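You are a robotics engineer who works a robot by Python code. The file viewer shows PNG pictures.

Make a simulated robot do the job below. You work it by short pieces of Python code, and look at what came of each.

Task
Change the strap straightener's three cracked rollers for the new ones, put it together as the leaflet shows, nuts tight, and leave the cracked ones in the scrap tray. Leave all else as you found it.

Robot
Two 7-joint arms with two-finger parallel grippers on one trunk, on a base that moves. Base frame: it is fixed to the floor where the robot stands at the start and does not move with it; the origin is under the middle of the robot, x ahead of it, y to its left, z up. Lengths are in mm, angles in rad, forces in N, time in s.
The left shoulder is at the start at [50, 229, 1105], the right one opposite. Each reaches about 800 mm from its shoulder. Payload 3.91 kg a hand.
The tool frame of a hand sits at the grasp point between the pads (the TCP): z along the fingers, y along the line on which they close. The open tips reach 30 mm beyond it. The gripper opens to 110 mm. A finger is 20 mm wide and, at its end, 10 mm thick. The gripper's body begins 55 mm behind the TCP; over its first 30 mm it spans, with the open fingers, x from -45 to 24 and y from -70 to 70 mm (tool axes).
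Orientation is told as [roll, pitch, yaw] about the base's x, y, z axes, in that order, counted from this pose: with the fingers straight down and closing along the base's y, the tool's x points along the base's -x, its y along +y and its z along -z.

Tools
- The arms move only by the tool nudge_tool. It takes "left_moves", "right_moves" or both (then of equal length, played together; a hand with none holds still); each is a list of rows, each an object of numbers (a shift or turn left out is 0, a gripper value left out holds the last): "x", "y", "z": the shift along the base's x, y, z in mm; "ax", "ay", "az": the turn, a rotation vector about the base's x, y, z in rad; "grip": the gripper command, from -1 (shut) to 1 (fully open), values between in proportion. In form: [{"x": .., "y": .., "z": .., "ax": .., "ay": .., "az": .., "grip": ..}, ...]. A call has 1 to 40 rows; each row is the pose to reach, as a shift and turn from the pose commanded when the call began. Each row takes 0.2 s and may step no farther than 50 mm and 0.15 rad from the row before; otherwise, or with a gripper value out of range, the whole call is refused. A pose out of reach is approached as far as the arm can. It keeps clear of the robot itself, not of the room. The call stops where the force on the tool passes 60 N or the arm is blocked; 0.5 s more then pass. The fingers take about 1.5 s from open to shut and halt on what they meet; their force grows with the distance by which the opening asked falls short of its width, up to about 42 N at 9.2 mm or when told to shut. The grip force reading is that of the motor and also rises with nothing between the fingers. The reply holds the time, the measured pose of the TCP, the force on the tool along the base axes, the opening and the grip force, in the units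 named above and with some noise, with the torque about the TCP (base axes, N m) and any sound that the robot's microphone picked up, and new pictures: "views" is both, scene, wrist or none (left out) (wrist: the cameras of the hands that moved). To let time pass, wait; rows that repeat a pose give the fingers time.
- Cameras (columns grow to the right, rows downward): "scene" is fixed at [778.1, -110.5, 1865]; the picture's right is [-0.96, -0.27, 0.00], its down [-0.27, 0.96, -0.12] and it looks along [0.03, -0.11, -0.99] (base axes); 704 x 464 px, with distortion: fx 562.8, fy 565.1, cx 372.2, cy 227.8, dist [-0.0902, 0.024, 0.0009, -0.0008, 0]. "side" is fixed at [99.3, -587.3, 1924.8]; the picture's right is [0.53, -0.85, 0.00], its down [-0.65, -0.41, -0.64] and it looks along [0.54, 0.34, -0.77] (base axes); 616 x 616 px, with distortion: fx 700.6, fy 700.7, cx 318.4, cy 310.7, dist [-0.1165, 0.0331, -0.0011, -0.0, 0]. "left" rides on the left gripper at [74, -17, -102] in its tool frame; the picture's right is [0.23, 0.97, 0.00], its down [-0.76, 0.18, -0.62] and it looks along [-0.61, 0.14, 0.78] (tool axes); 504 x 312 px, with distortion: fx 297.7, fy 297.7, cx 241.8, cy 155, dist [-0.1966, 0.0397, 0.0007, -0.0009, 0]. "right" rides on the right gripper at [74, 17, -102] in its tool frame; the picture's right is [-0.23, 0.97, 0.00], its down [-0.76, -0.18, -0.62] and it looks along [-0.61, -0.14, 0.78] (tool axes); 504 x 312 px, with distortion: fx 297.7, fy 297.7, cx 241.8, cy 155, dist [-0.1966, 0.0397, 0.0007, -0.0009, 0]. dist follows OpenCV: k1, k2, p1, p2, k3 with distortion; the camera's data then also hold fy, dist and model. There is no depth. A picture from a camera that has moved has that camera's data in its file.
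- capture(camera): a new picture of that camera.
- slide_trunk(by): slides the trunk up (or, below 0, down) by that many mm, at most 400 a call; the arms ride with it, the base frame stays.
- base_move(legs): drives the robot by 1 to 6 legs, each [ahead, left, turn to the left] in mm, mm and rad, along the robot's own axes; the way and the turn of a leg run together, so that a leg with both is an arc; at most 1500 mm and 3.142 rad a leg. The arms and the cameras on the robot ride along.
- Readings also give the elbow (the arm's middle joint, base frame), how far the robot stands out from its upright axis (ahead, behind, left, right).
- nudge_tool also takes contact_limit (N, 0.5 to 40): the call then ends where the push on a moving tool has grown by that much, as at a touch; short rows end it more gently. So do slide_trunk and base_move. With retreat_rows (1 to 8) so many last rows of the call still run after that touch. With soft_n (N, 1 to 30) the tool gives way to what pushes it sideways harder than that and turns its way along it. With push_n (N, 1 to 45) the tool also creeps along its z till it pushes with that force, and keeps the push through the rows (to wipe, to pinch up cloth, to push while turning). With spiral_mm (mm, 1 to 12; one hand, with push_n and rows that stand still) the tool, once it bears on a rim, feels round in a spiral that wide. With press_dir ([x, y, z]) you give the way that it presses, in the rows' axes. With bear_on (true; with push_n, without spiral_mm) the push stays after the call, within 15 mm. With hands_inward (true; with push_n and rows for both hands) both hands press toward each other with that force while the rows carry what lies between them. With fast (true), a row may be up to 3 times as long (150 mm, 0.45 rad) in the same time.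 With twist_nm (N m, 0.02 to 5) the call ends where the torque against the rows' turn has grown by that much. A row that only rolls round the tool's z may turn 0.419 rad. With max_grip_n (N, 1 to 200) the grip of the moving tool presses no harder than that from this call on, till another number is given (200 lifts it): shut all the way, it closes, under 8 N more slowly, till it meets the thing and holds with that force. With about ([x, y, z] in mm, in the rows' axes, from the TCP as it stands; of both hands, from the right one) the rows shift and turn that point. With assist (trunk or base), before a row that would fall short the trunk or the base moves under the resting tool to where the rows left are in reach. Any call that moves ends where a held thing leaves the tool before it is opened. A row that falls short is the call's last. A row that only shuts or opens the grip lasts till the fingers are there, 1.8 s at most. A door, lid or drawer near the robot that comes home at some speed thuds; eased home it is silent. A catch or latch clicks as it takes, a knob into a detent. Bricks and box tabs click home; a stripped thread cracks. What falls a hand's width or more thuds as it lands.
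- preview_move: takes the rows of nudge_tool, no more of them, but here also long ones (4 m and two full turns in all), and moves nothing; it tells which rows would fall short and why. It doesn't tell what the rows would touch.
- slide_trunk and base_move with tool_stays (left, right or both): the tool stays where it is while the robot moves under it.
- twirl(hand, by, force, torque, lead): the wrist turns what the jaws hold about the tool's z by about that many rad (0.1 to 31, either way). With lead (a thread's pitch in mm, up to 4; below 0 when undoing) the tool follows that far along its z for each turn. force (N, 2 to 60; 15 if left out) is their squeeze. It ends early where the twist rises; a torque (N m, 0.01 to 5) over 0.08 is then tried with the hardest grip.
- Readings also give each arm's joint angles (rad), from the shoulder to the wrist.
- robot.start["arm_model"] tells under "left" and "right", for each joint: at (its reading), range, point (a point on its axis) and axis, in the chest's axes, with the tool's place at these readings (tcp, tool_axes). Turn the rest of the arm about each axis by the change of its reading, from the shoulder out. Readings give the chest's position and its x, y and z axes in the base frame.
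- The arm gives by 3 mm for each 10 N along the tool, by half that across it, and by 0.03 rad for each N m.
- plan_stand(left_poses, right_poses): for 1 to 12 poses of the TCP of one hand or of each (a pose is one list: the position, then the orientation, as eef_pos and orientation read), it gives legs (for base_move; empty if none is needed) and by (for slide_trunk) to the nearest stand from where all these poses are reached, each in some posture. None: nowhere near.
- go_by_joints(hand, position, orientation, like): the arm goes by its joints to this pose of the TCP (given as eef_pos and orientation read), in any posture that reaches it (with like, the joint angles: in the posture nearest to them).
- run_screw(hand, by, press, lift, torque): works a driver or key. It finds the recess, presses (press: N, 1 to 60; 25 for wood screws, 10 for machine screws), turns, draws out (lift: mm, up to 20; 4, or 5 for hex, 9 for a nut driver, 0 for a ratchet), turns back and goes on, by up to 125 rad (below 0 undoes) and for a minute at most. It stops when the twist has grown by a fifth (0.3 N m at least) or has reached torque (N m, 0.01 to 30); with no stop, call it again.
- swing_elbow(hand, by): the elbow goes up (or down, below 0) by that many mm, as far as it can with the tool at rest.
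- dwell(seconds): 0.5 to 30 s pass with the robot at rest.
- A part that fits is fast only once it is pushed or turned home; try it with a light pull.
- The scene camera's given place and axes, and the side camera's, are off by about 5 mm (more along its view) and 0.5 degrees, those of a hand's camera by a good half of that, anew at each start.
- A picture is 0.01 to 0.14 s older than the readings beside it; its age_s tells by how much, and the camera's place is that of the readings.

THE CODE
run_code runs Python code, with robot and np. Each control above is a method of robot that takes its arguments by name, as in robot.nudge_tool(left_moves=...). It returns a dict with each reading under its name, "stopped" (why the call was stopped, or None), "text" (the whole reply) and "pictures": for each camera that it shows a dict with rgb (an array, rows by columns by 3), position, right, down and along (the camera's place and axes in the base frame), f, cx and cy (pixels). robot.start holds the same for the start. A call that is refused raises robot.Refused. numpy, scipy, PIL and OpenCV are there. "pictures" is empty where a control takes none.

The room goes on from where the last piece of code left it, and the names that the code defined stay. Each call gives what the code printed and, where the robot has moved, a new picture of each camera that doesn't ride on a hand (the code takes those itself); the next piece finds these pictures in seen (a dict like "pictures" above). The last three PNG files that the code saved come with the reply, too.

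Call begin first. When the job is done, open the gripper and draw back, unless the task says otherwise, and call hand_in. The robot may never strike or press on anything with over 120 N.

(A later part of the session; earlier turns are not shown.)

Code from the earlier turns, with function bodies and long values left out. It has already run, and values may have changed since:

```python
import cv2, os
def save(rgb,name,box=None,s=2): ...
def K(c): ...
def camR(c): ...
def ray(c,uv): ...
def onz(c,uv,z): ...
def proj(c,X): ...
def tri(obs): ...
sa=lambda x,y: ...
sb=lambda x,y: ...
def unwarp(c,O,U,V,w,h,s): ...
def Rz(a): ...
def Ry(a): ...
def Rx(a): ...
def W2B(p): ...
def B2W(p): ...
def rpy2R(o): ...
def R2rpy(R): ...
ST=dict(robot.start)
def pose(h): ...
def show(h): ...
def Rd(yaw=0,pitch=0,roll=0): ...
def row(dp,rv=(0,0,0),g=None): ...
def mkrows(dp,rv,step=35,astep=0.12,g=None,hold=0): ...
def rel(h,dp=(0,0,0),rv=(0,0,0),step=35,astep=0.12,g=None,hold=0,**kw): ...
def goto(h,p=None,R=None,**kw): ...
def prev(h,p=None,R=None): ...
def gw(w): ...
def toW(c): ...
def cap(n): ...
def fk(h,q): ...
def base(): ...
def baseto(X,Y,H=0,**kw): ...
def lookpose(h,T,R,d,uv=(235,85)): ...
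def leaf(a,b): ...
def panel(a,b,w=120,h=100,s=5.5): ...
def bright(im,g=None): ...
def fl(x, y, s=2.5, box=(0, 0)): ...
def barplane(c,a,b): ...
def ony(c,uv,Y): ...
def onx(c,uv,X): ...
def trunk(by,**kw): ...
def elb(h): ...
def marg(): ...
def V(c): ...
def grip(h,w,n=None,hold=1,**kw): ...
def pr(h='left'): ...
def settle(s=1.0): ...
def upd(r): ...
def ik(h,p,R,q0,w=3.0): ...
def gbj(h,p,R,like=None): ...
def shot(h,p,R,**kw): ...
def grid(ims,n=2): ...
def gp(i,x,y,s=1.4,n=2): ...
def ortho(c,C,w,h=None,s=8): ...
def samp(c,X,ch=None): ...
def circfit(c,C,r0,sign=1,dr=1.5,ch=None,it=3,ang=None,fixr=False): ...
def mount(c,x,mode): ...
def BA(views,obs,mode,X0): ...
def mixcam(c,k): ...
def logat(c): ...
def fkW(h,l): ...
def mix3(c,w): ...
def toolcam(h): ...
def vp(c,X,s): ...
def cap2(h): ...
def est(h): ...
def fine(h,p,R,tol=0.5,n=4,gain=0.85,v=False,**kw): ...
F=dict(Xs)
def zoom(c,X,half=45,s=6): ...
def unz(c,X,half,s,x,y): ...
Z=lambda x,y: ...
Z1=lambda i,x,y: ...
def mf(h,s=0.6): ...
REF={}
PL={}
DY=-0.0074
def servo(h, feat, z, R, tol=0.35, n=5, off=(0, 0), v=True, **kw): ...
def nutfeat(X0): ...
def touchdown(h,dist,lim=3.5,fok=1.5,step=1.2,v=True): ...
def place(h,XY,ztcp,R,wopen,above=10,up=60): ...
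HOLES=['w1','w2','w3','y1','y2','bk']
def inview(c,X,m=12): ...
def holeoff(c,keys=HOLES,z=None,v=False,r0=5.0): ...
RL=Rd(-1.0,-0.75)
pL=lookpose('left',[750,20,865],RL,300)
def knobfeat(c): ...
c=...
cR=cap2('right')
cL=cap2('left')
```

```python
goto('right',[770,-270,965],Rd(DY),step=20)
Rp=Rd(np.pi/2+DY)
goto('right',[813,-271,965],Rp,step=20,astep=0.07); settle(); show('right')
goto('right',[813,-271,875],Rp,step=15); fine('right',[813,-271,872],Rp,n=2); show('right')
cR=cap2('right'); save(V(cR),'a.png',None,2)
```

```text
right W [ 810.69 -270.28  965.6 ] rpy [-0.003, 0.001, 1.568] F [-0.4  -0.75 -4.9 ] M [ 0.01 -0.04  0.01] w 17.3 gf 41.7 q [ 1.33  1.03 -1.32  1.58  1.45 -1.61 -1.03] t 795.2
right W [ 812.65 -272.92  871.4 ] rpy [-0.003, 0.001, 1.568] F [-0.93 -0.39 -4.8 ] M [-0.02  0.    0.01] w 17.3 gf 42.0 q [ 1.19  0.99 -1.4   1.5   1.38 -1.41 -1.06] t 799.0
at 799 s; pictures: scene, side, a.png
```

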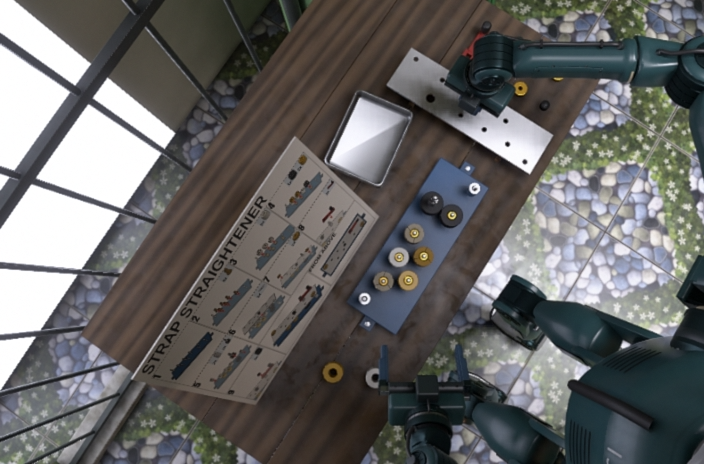

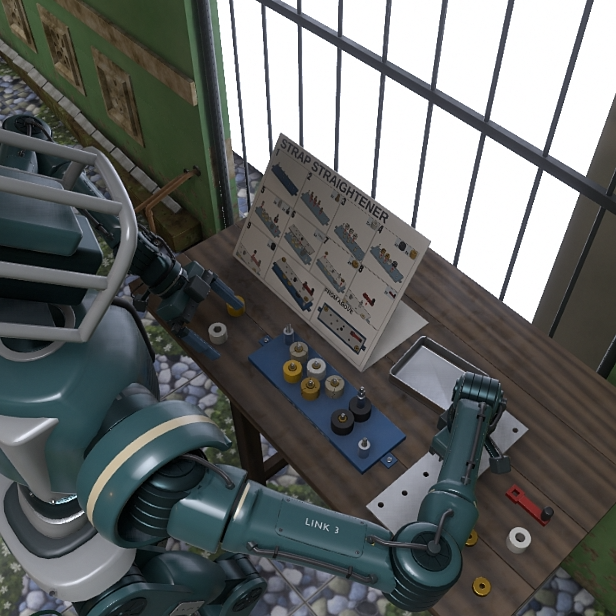

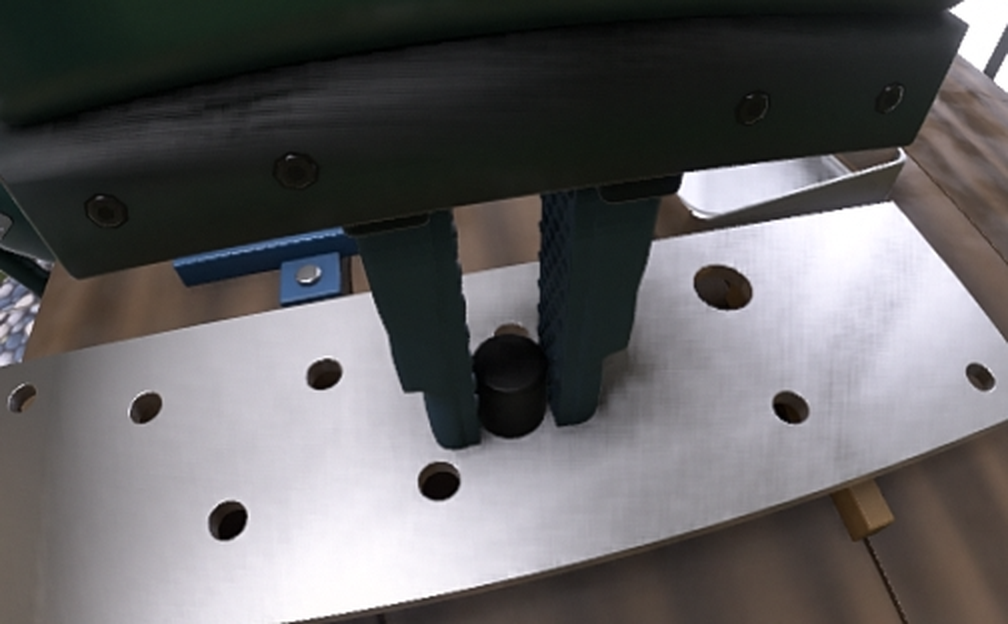

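```python
print(onz(cR,fl(878,530,2),811))
rel('right',(0,0,-14),step=4); settle(0.5)
ok=touchdown('right',18,lim=4,fok=0.3); c=cap2('right'); PL['plate']=c; print(ok,c['tcp3'],B2W(ST['right_moment']))
if ok:
    grip('right',36); settle(0.5); c2=cap2('right'); rel('right',(0,0,90),step=15)
    goto('right',[770,-150,960],Rd(0),g=gw(80))
    SW=[]
    for p,y in [([750,0,945],0),([755,60,915],0),([745,50,915],1.2),([750,30,915],-1.3),([750,-30,945],2.4)]:
        if abs(y-R2rpy(pose('right')[1])[2])>2.5: goto('right',[750,0,945],Rd(0.5))
        goto('right',p,Rd(y)); settle(); SW.append(cap2('right'))
    save(grid([V(c) for c in SW[:4]]),'a.png',None,1.4); save(V(SW[4]),'b.png',None,2.5)
```

```text
[ 911.01 -323.47  811.  ]
STOPPED: stopped in row 10 (right hand): the force on the tool changed by as much as was asked; the commanded pose now 
touch [ 813.53 -270.67  850.8 ] [ 1.09 -2.13  2.36]
True [ 812.74 -270.5   849.98] [0.07 0.05 0.04]
at 835 s; pictures: scene, side, a.png, b.png
```

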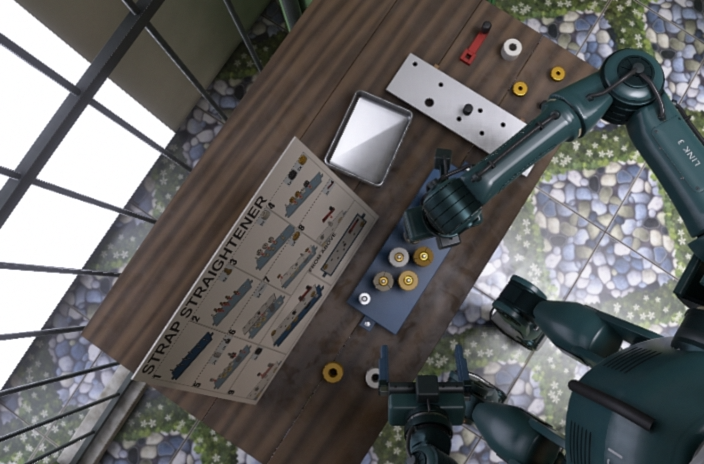

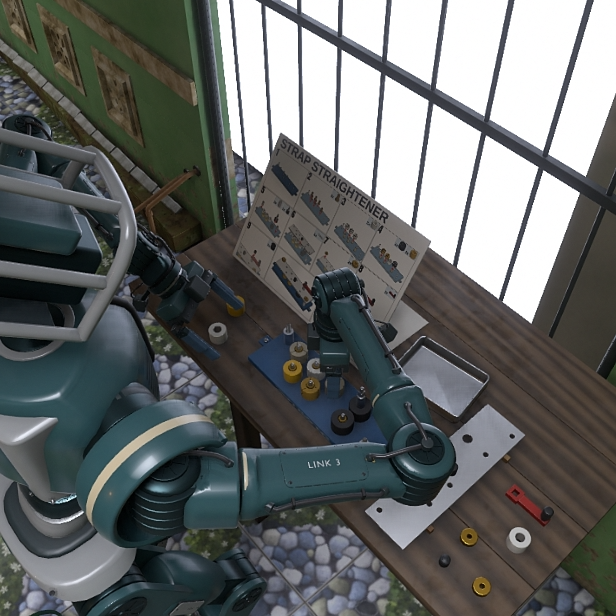

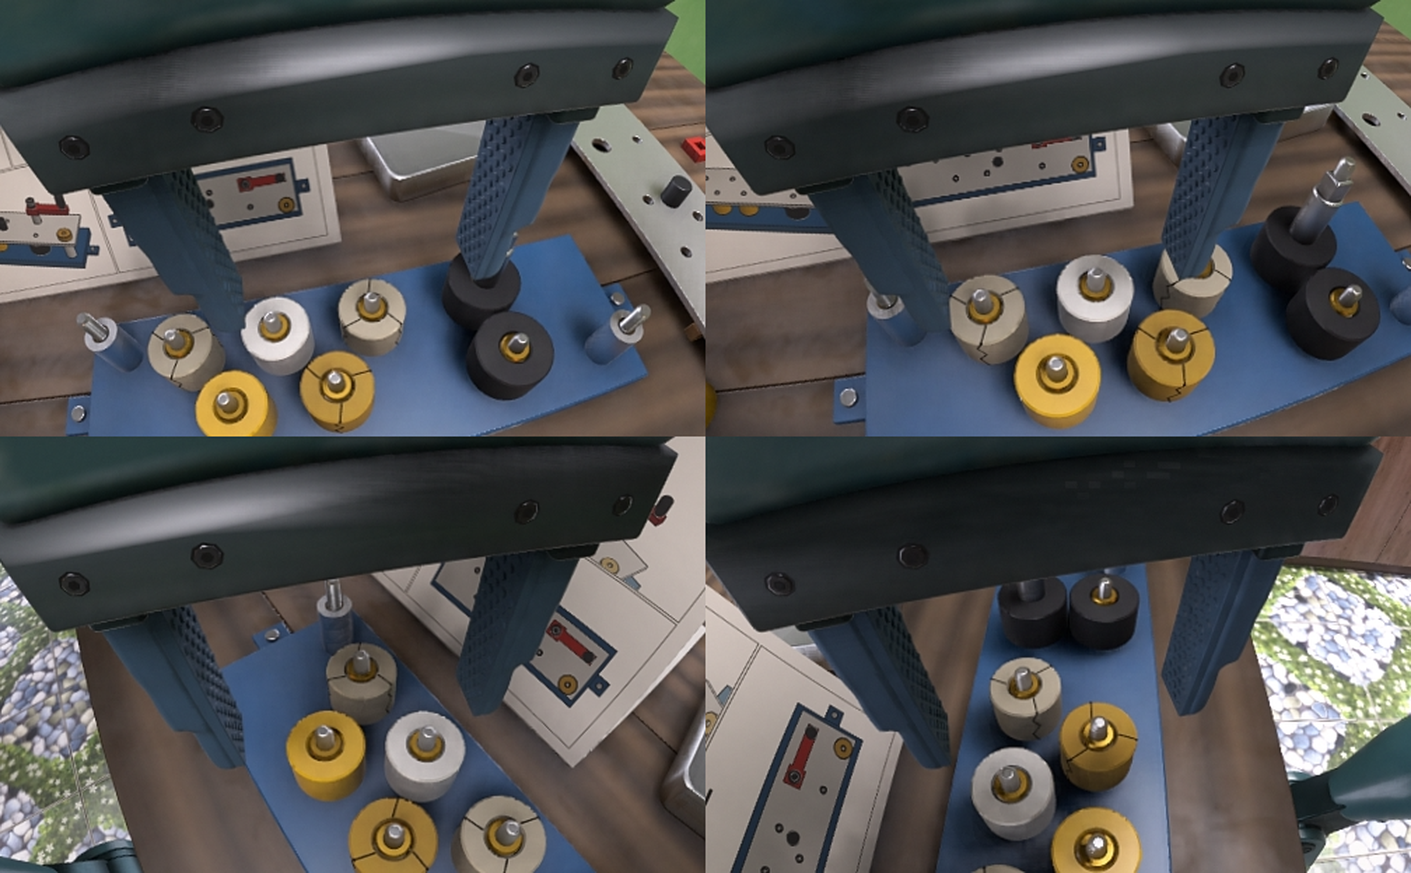

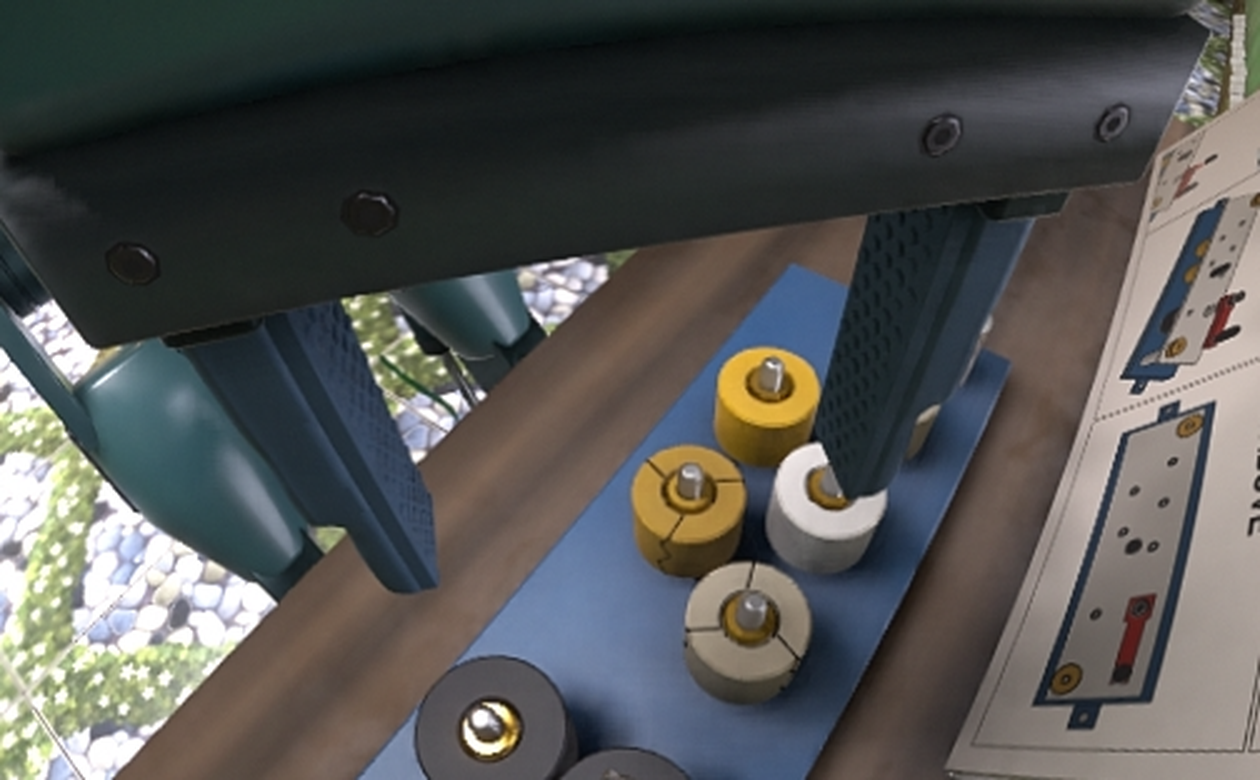

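```python
rawW={'w1':{0:(172,338),1:(979,301),2:(361,660)},'w2':{0:(270,320),1:(1096,277),2:(427,737),3:(1007,775)},'w3':{0:(372,300),2:(510,831),3:(1021,675)},
'y1':{0:(225,402),1:(1055,365),2:(322,734),3:(1098,846)},'y2':{0:(335,380),1:(1180,339),2:(395,832),3:(1099,724)}}
for k,d in rawW.items(): print(k,*tri([(SW[i],gp(i,*v)) for i,v in d.items()]),F[k])
# roller top height: z at which the outer rim, seen from several sides, is centred on the pin
for k,vs in(('y1',(1,2,4)),('w2',(0,1,2,3))):
    for z in(843,845,847):
        print(k,z,[(np.round(circfit(SW[i],[F[k][0],F[k][1],z],17.5,0,1.5)[0][:2]-F[k][:2],1).tolist(),round(circfit(SW[i],[F[k][0],F[k][1],z],17.5,0,1.5)[1],1)) for i in vs])
TC=toolcam('right')
for n,uv in {'tip outer':(437,438),'step in':(425,392),'step out':(403,390),'mid':(388,335),'top':(357,238),'carr':(343,230)}.items(): print(n,onx(TC,fl(*uv,2),9))
save(ortho(SW[1],[755,45,846],170,110,8),'a.png',None,1)
save(zoom(cL,[760,60,835],70,9),'b.png',None,1)
```

```text
w1 [774.83  95.18 849.22] [0.11 0.47 0.38] [772.82  93.19 855.74]
w2 [773.01  40.93 853.38] [0.87 0.46 0.98 1.06] [772.38  41.21 855.66]
w3 [772.98 -11.65 852.43] [0.33 0.36 0.67] [772.05 -10.66 855.54]
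y1 [735.77  67.84 853.79] [0.75 1.35 0.54 0.12] [735.64  67.43 855.76]
y2 [735.4   15.12 854.39] [0.39 0.2  0.25 0.36] [735.1   15.51 855.75]
y1 843 [([1.0, 0.1], np.float64(18.1)), ([0.1, 0.2], np.float64(18.2)), ([-0.9, 2.7], np.float64(18.3))]
y1 845 [([0.4, 0.2], np.float64(17.9)), ([-0.3, -0.8], np.float64(18.0)), ([-0.3, 1.2], np.float64(18.2))]
y1 847 [([-0.3, 0.3], np.float64(17.7)), ([-0.7, -1.8], np.float64(17.8)), ([0.3, -0.4], np.float64(18.0))]
w2 843 [([0.6, 0.0], np.float64(18.1)), ([1.8, -0.3], np.float64(18.3)), ([0.6, -0.3], np.float64(18.2)), ([0.8, -0.6], np.float64(18.2))]
w2 845 [([-0.4, -0.2], np.float64(17.9)), ([0.7, 0.1], np.float64(18.1)), ([-0.2, -0.9], np.float64(18.0)), ([0.5, 0.1], np.float64(18.0))]
w2 847 [([-1.3, -0.5], np.float64(17.8)), ([-0.3, 0.5], np.float64(17.9)), ([-1.0, -1.6], np.float64(17.8)), ([0.2, 0.9], np.float64(17.8))]
tip outer [ 9.   19.38 22.51]
step in [ 9.   19.29  1.81]
step out [ 9.   23.45 -0.5 ]
mid [  9.    23.06 -18.91]
top [  9.    23.37 -42.66]
carr [  9.    24.98 -44.66]
at 835 s; pictures: a.png, b.png
```

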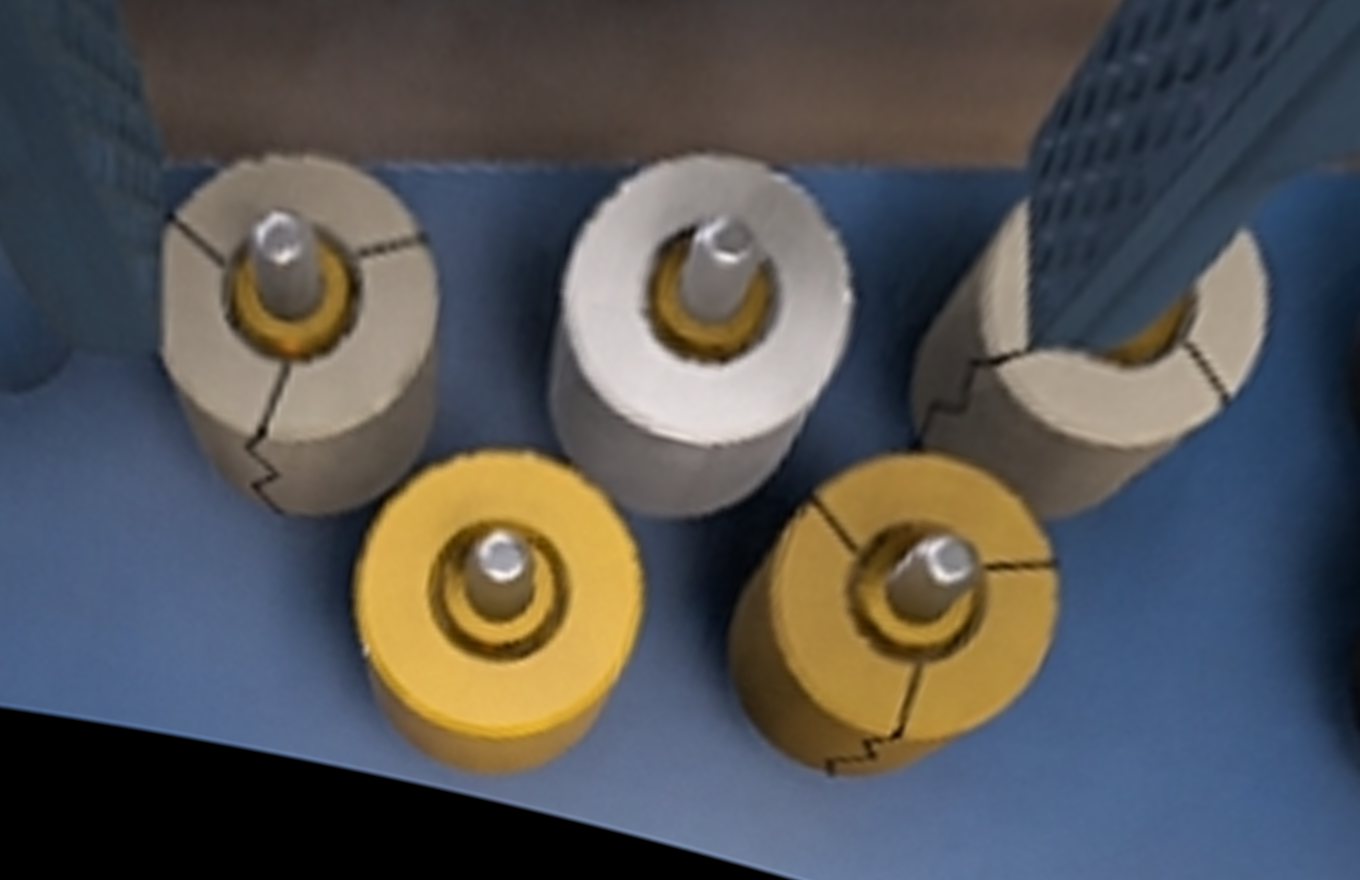

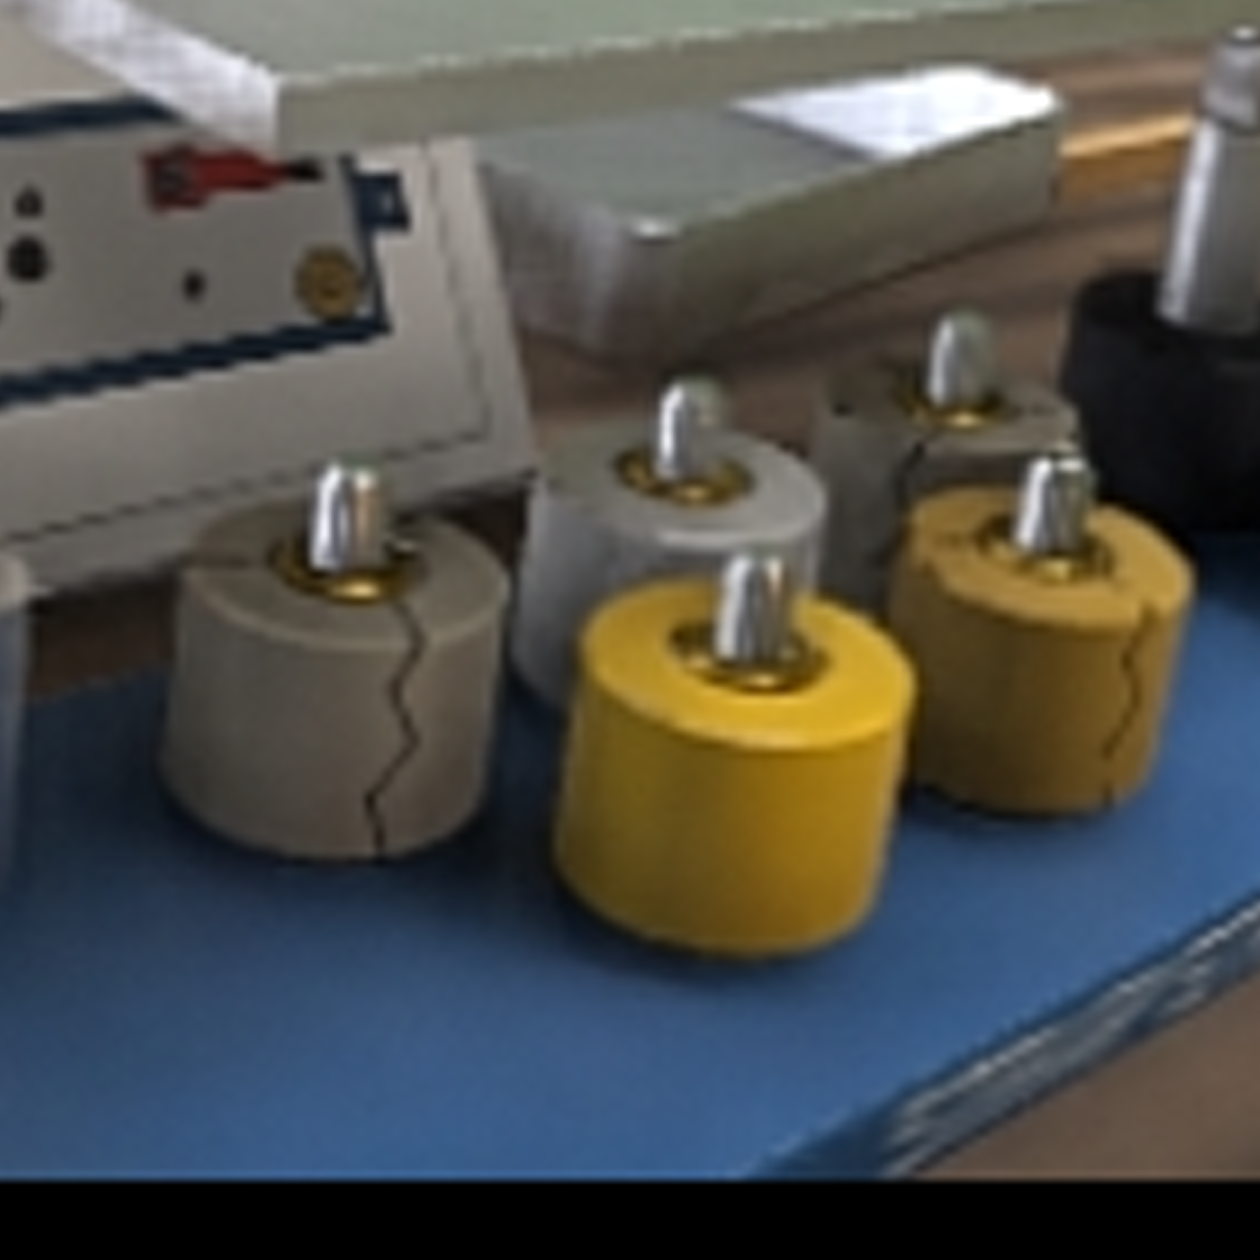

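```python
goto('right',[800,-110,960],Rd(1.2)); goto('right',[900,-120,950],Rd(0.0)); settle(); cA=cap2('right'); show('right')
goto('right',[915,-130,930],Rd(1.6)); settle(); cB=cap2('right'); show('right')
save(np.hstack([ortho(cA,[940,-120,826],200,170,3.4),ortho(cB,[940,-120,826],200,170,3.4)]),'a.png',None,1); save(grid([V(cA),V(cB)],1),'b.png',None,2)
```

```text
right W [ 898.1  -120.55  950.7 ] rpy [0.003, 0.005, 0.007] F [-0.35 -0.21 -0.3 ] M [ 0.02 -0.03  0.01] w 80.5 gf 0.1 q [ 1.38  0.51 -1.35  1.16  1.38 -1.62  0.63] t 840.8
right W [ 916.93 -129.11  929.  ] rpy [0.002, 0.001, 1.593] F [-0.48 -0.15  0.1 ] M [0.01 0.01 0.02] w 80.5 gf 0.1 q [ 1.41  0.47 -1.45  1.04  1.42 -1.54 -1.03] t 845.0
at 845 s; pictures: scene, side, a.png, b.png
```

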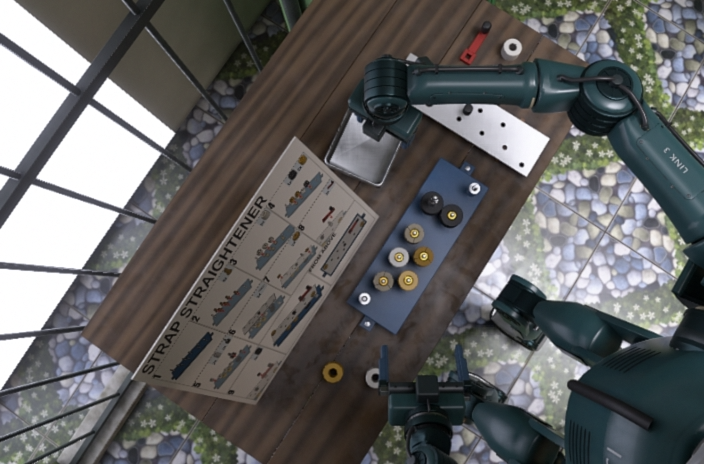

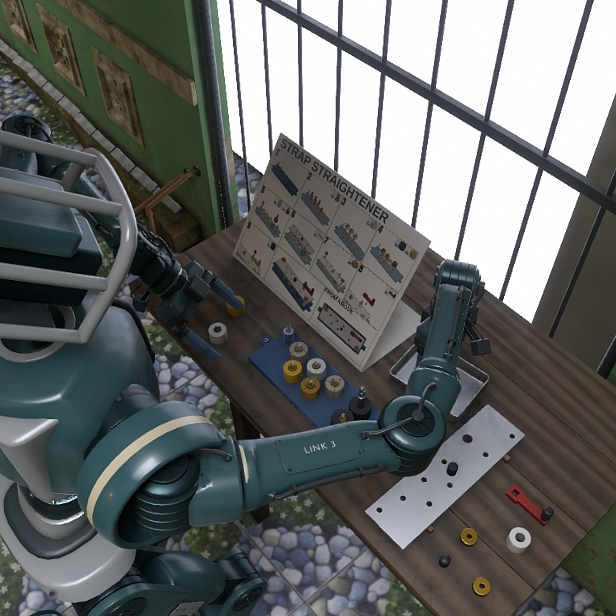

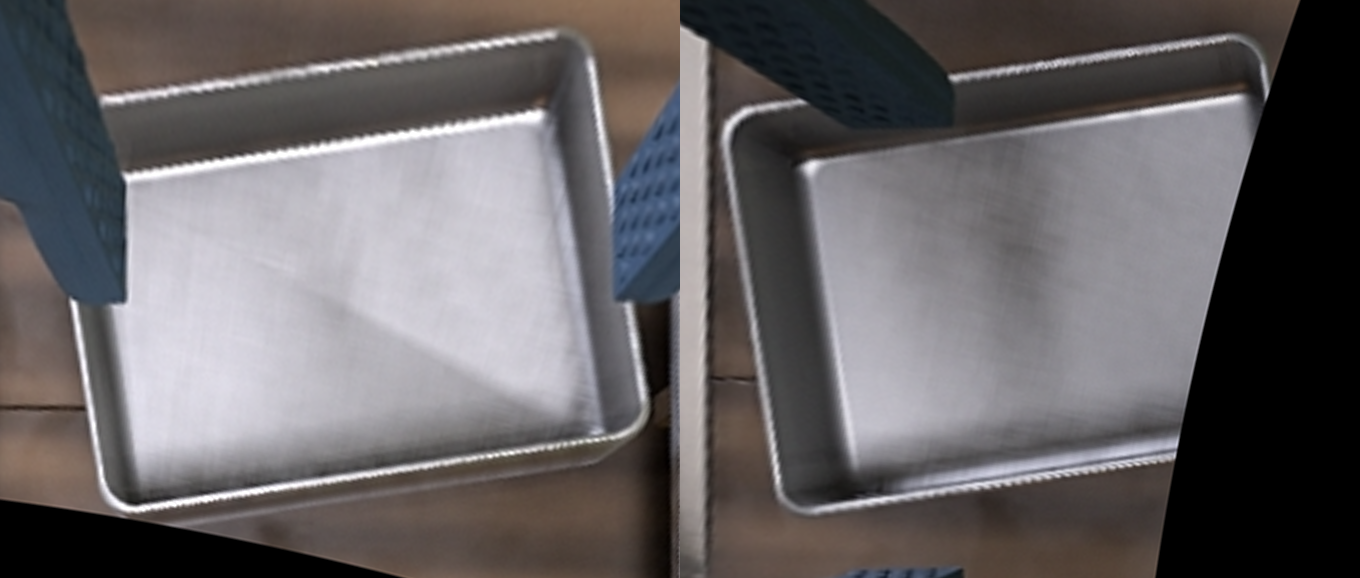

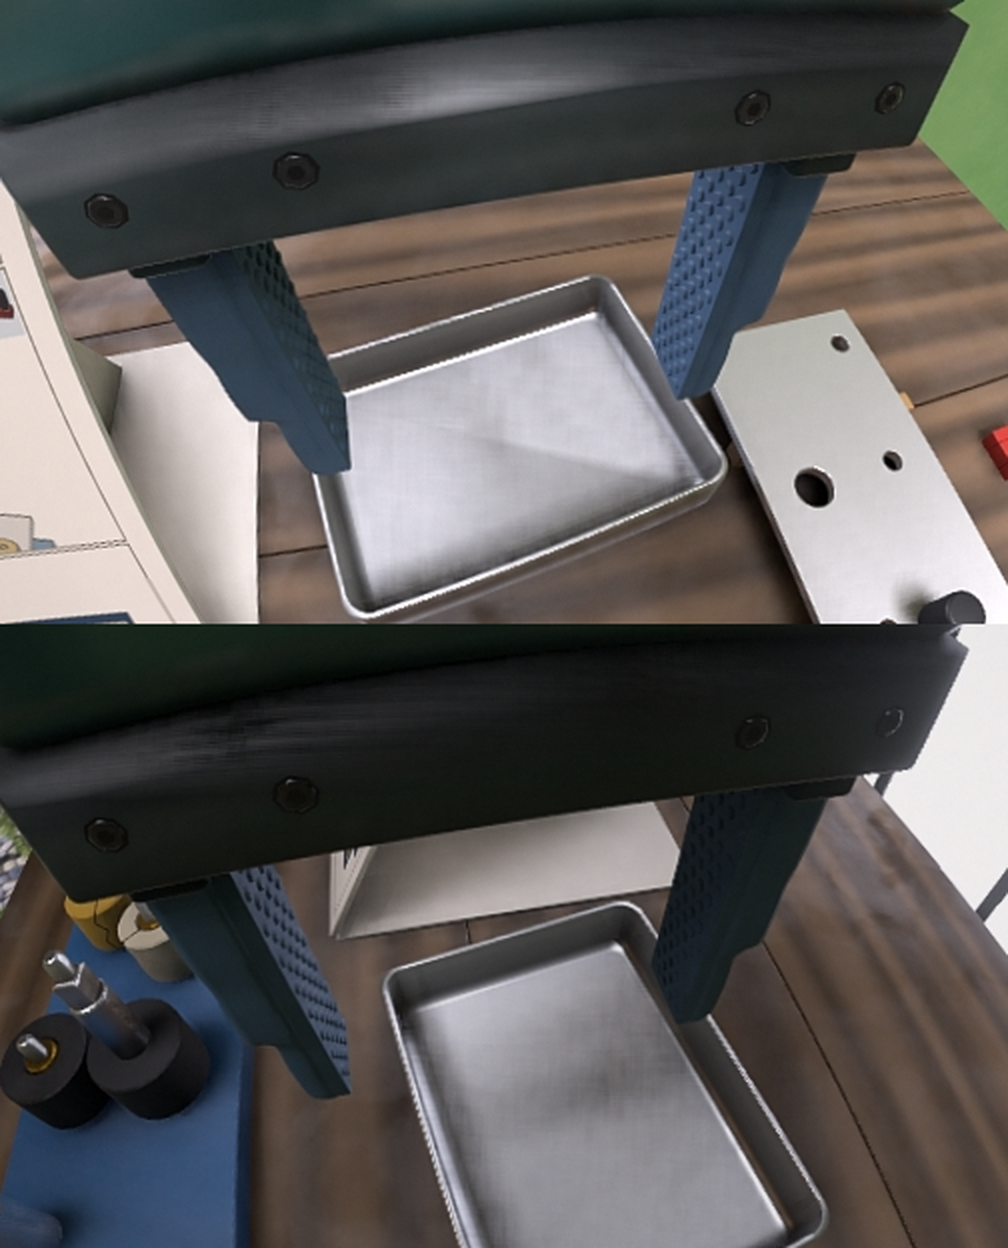

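```python
def rollfeat(X0,z=845.5,r=17.9):
    def f(c):
        C=np.array([X0[0],X0[1],z])
        C1,r1,e1=circfit(c,C,r,0,2.0)
        return C1
    return f
def ovl(c,C,radii,w=60,s=10):
    im=ortho(c,C,w,w,s).copy()
    for r in radii: 
        for t in np.linspace(0,2*np.pi,36,endpoint=False): cv2.circle(im,(int(round(w*s/2+r*s*np.cos(t))),int(round(w*s/2+r*s*np.sin(t)))),1,(255,0,0),-1)
    return im
def axisat(c,z):
    d=c['R3'][:,2]; return c['tcp3']+d*(z-c['tcp3'][2])/d[2]
YW={'w3':-1.0,'w1':1.0,'y2':0.0}
k='w3';R=Rd(YW[k])
goto('right',[820,-90,965],Rd(0.3),g=gw(48))
goto('right',[F[k][0],F[k][1],950],R)
goto('right',[F[k][0],F[k][1],893],R,step=12)
c=servo('right',rollfeat(F[k]),890,R,tol=0.5,n=3); print(c['tcp3'],rollfeat(F[k])(c))
save(np.hstack([ovl(c,axisat(c,845.5),[8,18]),cv2.resize(V(c),None,fx=600/312,fy=600/312)[:600,200:800]]),'a.png',None,1)
```

```text
err [ 0.72 -0.73 -4.6 ] [-1.47 -2.59  0.03]
  err [ 0.19  0.1  -0.71] [-2.27 -4.23 -0.88]
[772.17 -11.66 890.71] [772.28 -11.52 845.5 ]
at 854 s; pictures: scene, side, a.png
```

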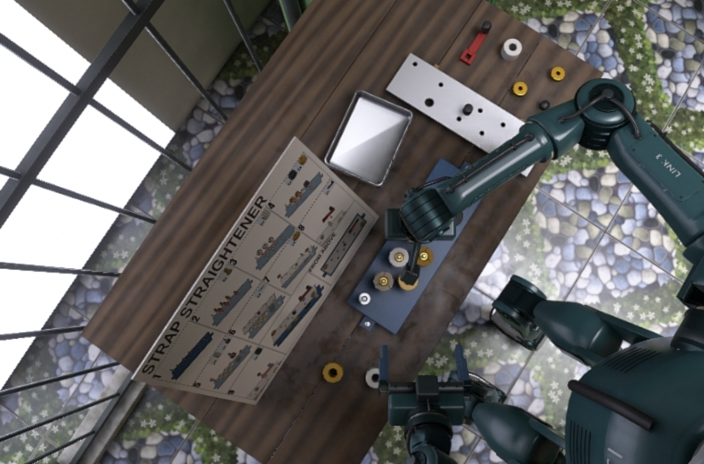

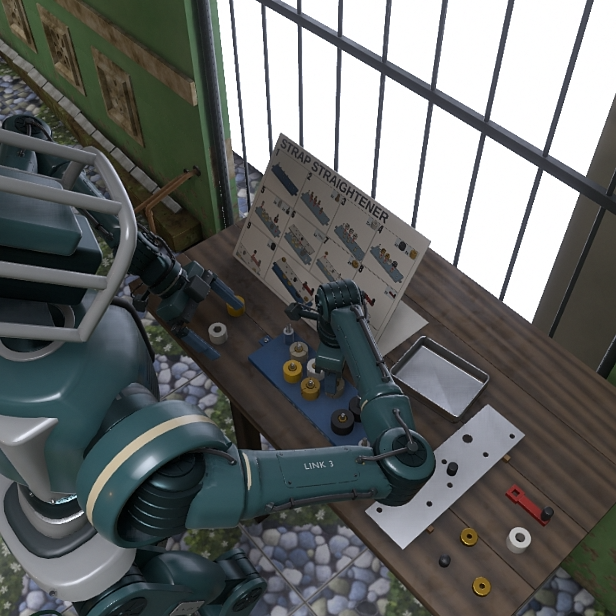

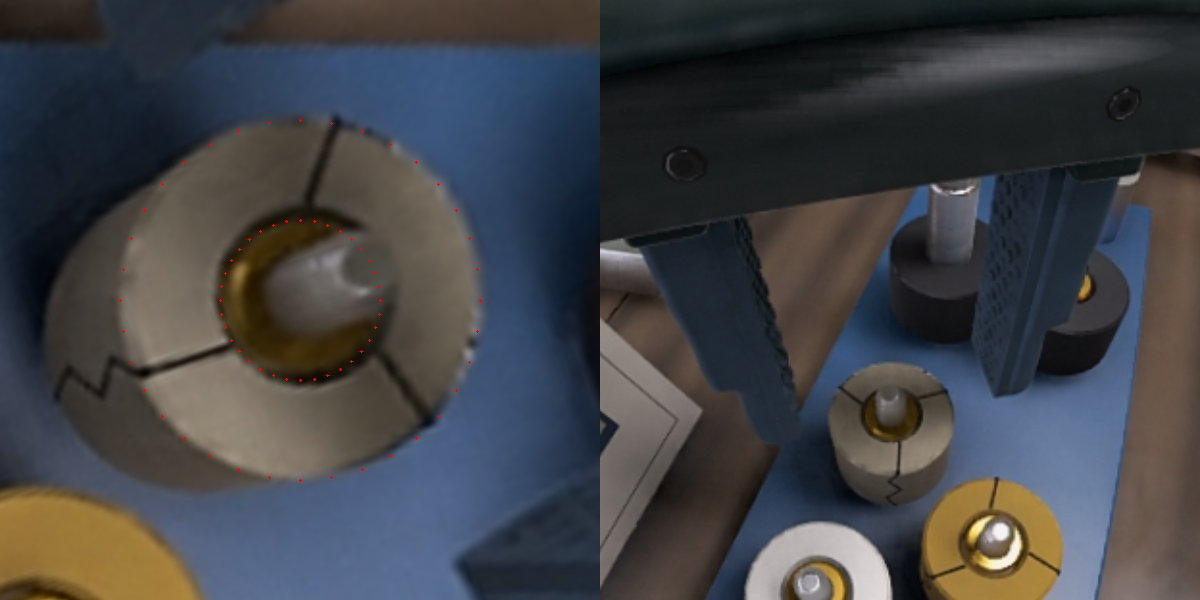

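```python
def pull_roller(k):
    R=Rd(YW[k])
    r=rel('right',(0,0,860.5-pose('right')[0][2]),step=3,contact_limit=5)
    if r.get('stopped'): print('blocked',pose('right')[0]); return
    c=servo('right',rollfeat(F[k]),860,R,tol=0.4,n=4); print(c['tcp3'])
    grip('right',0,15); print(mf('right'),ST['right_gripper_width']); cs=[cap2('right')]
    for dz in(4,8,12,16):
        r=rel('right',(0,0,dz),step=2,contact_limit=5); f=mf('right'); cs.append(cap2('right')); print(f,cs[-1]['tcp3'],ST['right_gripper_width'])
        if r.get('stopped'): break
    rel('right',(0,0,20),step=5); settle(0.6); cs.append(cap2('right'))
    REF['pull'+k]=cs
    save(grid([V(c)[110:312,150:352] for c in cs],3),'a.png',None,2.2)
pull_roller('w3')
```

```text
err [-0.19 -0.28 -0.52] [-1.46 -4.43  0.38]
[772.4  -11.61 860.52]
[-0.18  0.02 -0.06] 35.2
[ 0.43  0.06 -0.26] [773.39 -11.33 863.58] 35.2
[ 0.58 -0.42 -0.15] [772.31 -10.79 872.3 ] 35.2
[-0.17 -0.5  -0.32] [772.88 -10.93 883.91] 35.2
[ 0.07 -0.08 -0.29] [772.2  -10.98 900.54] 35.2
at 869 s; pictures: scene, side, a.png
```

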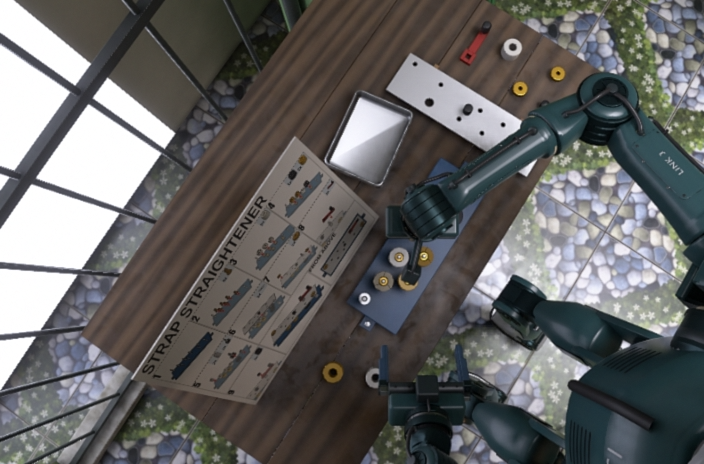

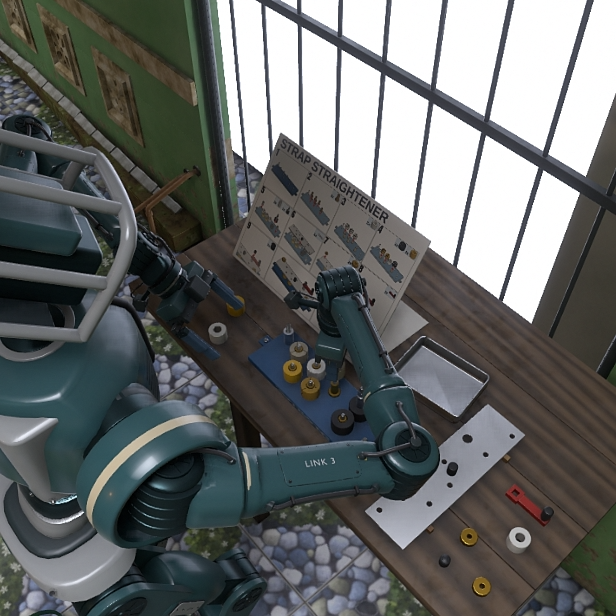

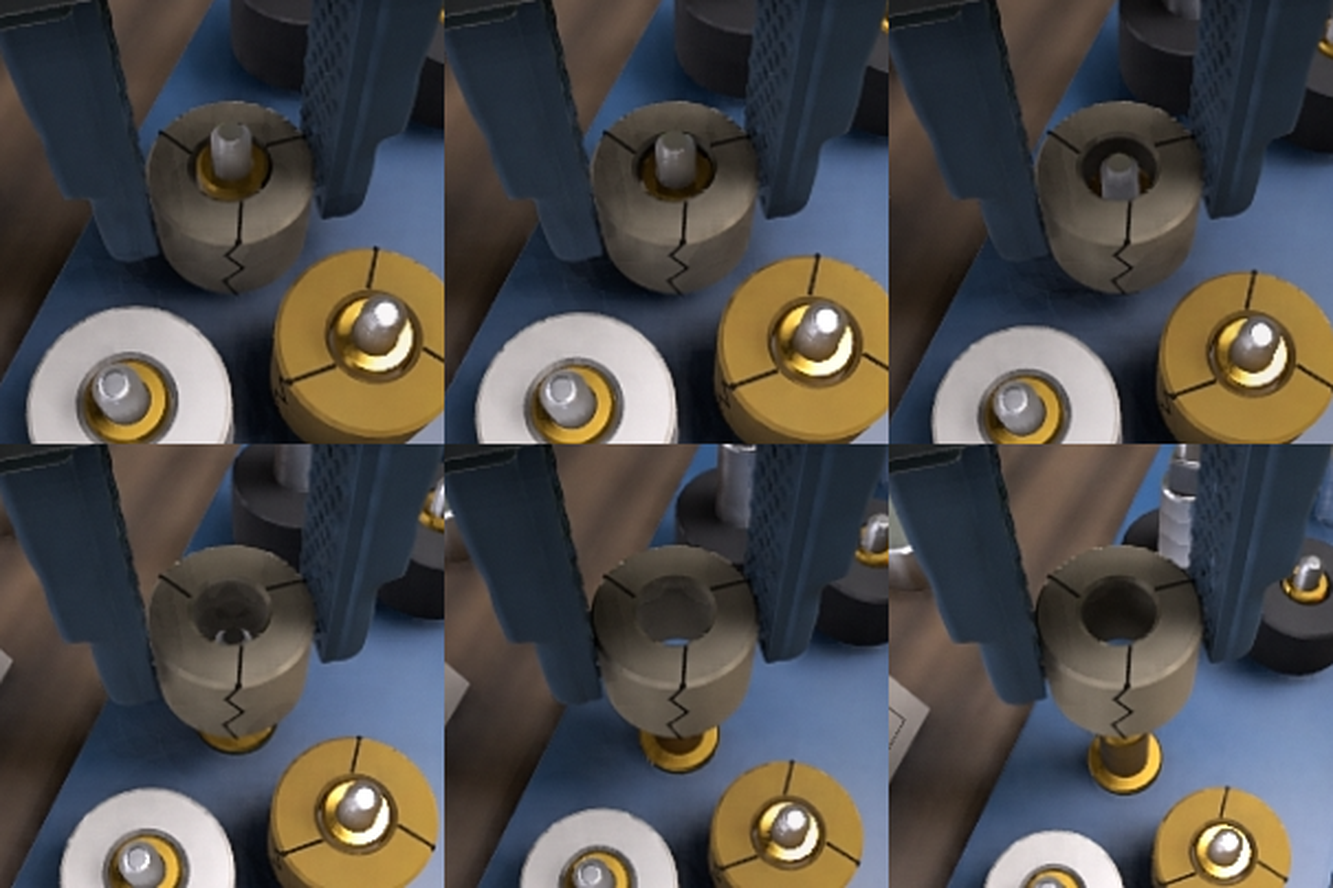

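```python
def trayXY(a,b): return np.array([945,-122])+Rz(0.15)[:2,:2]@np.array([a,b])
RT=Rd(np.pi/2+0.15)
def scrap(b):
    p=pose('right')[0]; goto('right',[p[0],p[1],965])
    goto('right',[800,-110,965],Rd(0.6))
    XY=trayXY(-12,b); goto('right',[XY[0],XY[1],940],RT)
    c=place('right',XY,843,RT,44,up=70); settle(0.6); return cap2('right')
def over_roller(k,w=48):
    R=Rd(YW[k])
    goto('right',[820,-90,965],Rd(0.6),g=gw(w))
    goto('right',[F[k][0],F[k][1],955],R)
    goto('right',[F[k][0],F[k][1],891],R,step=12)
    c=servo('right',rollfeat(F[k]),888,R,tol=0.5,n=3); print(c['tcp3'],rollfeat(F[k])(c))
    save(np.hstack([ovl(c,axisat(c,845.5),[8,18]),cv2.resize(V(c),None,fx=600/312,fy=600/312)[:600,200:800]]),'b.png',None,1)
c=scrap(-52); save(V(c),'a.png',None,2)
if ST['right_gripper_width']>40:
    goto('left',[640,380,1010],Rd(-1.0,-0.5))
    over_roller('w1')
```

```text
STOPPED: stopped in row 9 (right hand): the force on the tool changed by as much as was asked; the commanded pose now l
touch [ 940.7  -177.05  846.4 ] [-0.32  0.2   2.23]
set down at [ 940.66 -175.62  846.78] True
  err [ 0.25  0.65 -2.79] [-1.64 -2.07 -5.82]
  err [ 0.24  0.63 -0.32] [-1.25  3.97 -0.84]
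  err [ 0.11 -0.75 -0.77] [-1.18  4.69 -0.76]
  err [0.32 0.78 0.53] [-1.25  4.48 -0.21]
[772.12  92.32 887.47] [772.53  93.13 845.5 ]
at 898 s; pictures: scene, side, a.png, b.png
```

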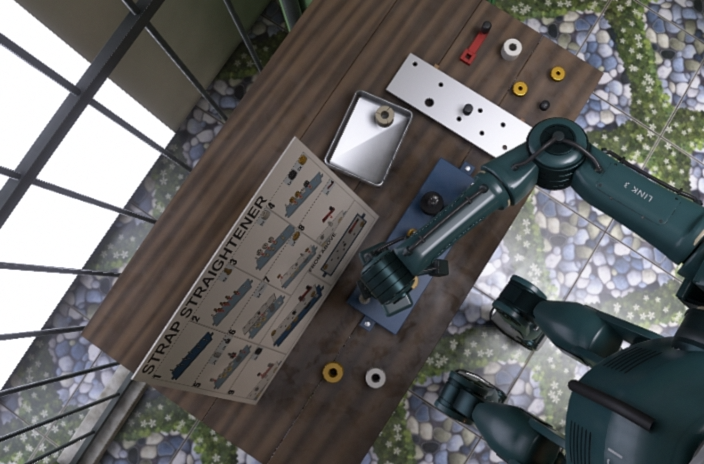

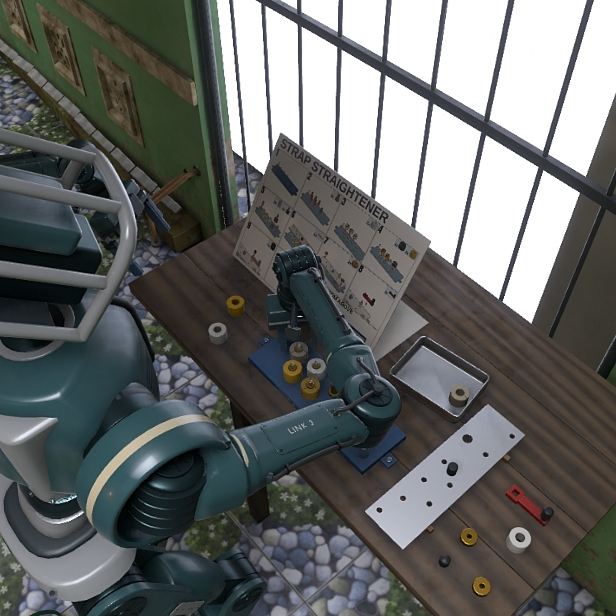

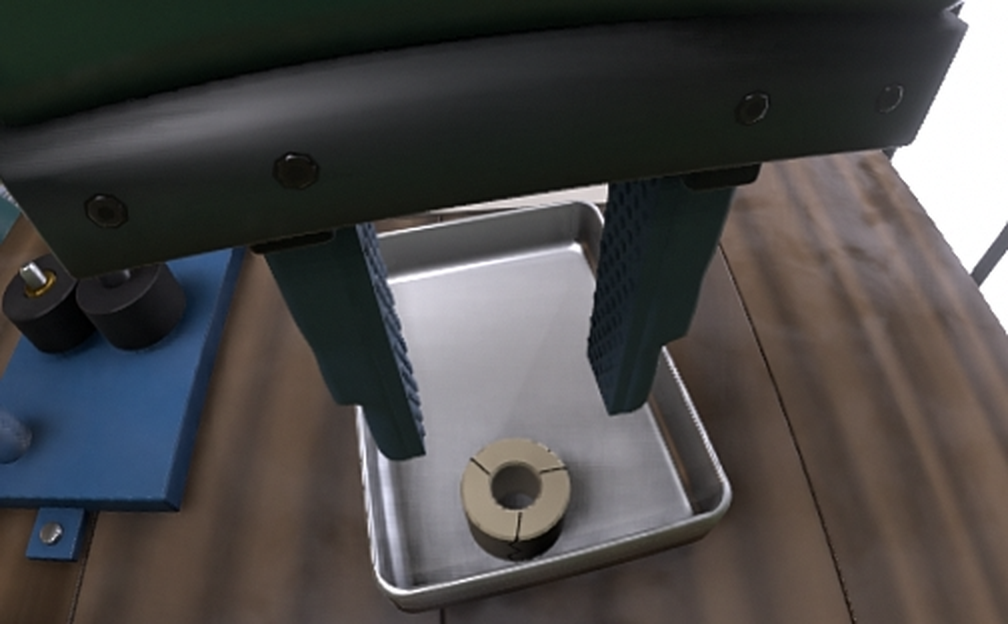

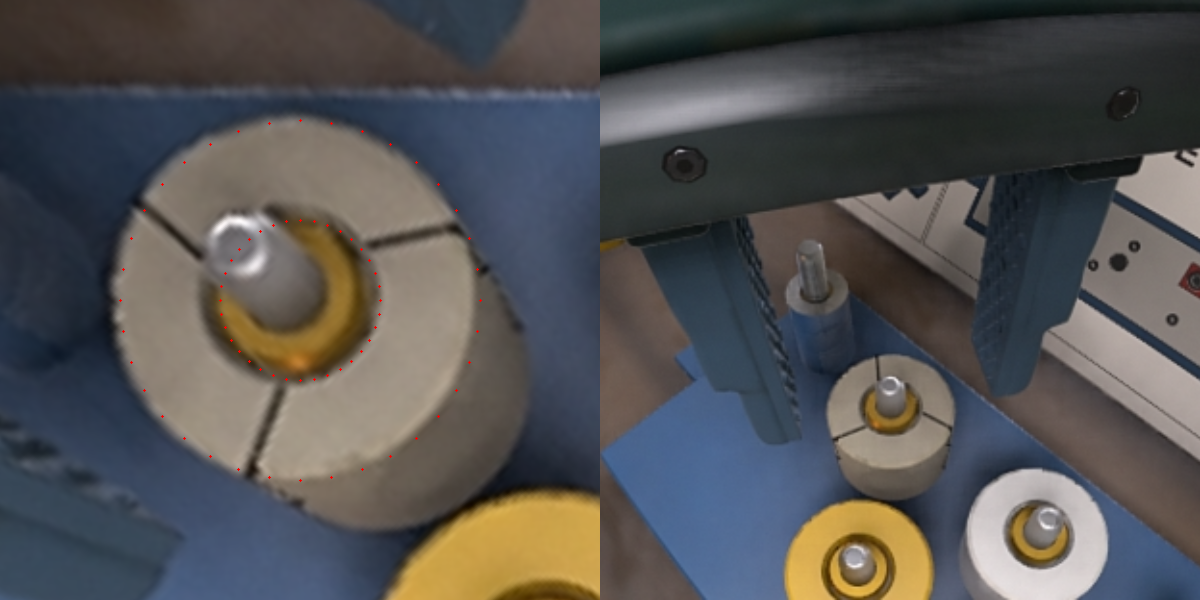

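```python
pull_roller('w1')
```

```text
err [ 0.15  0.34 -1.88] [-0.92  4.94 -0.86]
  err [ 0.22  0.4  -0.16] [ 4.49 -2.69 -0.82]
  err [ 0.02 -0.1  -0.07] [ 4.17 -2.68 -0.65]
[772.68  93.27 860.07]
[0.13 0.16 0.08] 35.2
[-0.26 -0.17 -0.44] [772.69  93.76 864.27] 35.2
[-0.21  0.18 -0.06] [773.48  94.18 871.48] 35.2
[ 0.05 -0.22 -0.22] [773.41  94.7  883.84] 35.2
[-0.31 -0.06 -0.49] [774.    94.2  899.28] 35.2
at 915 s; pictures: scene, side, a.png
```

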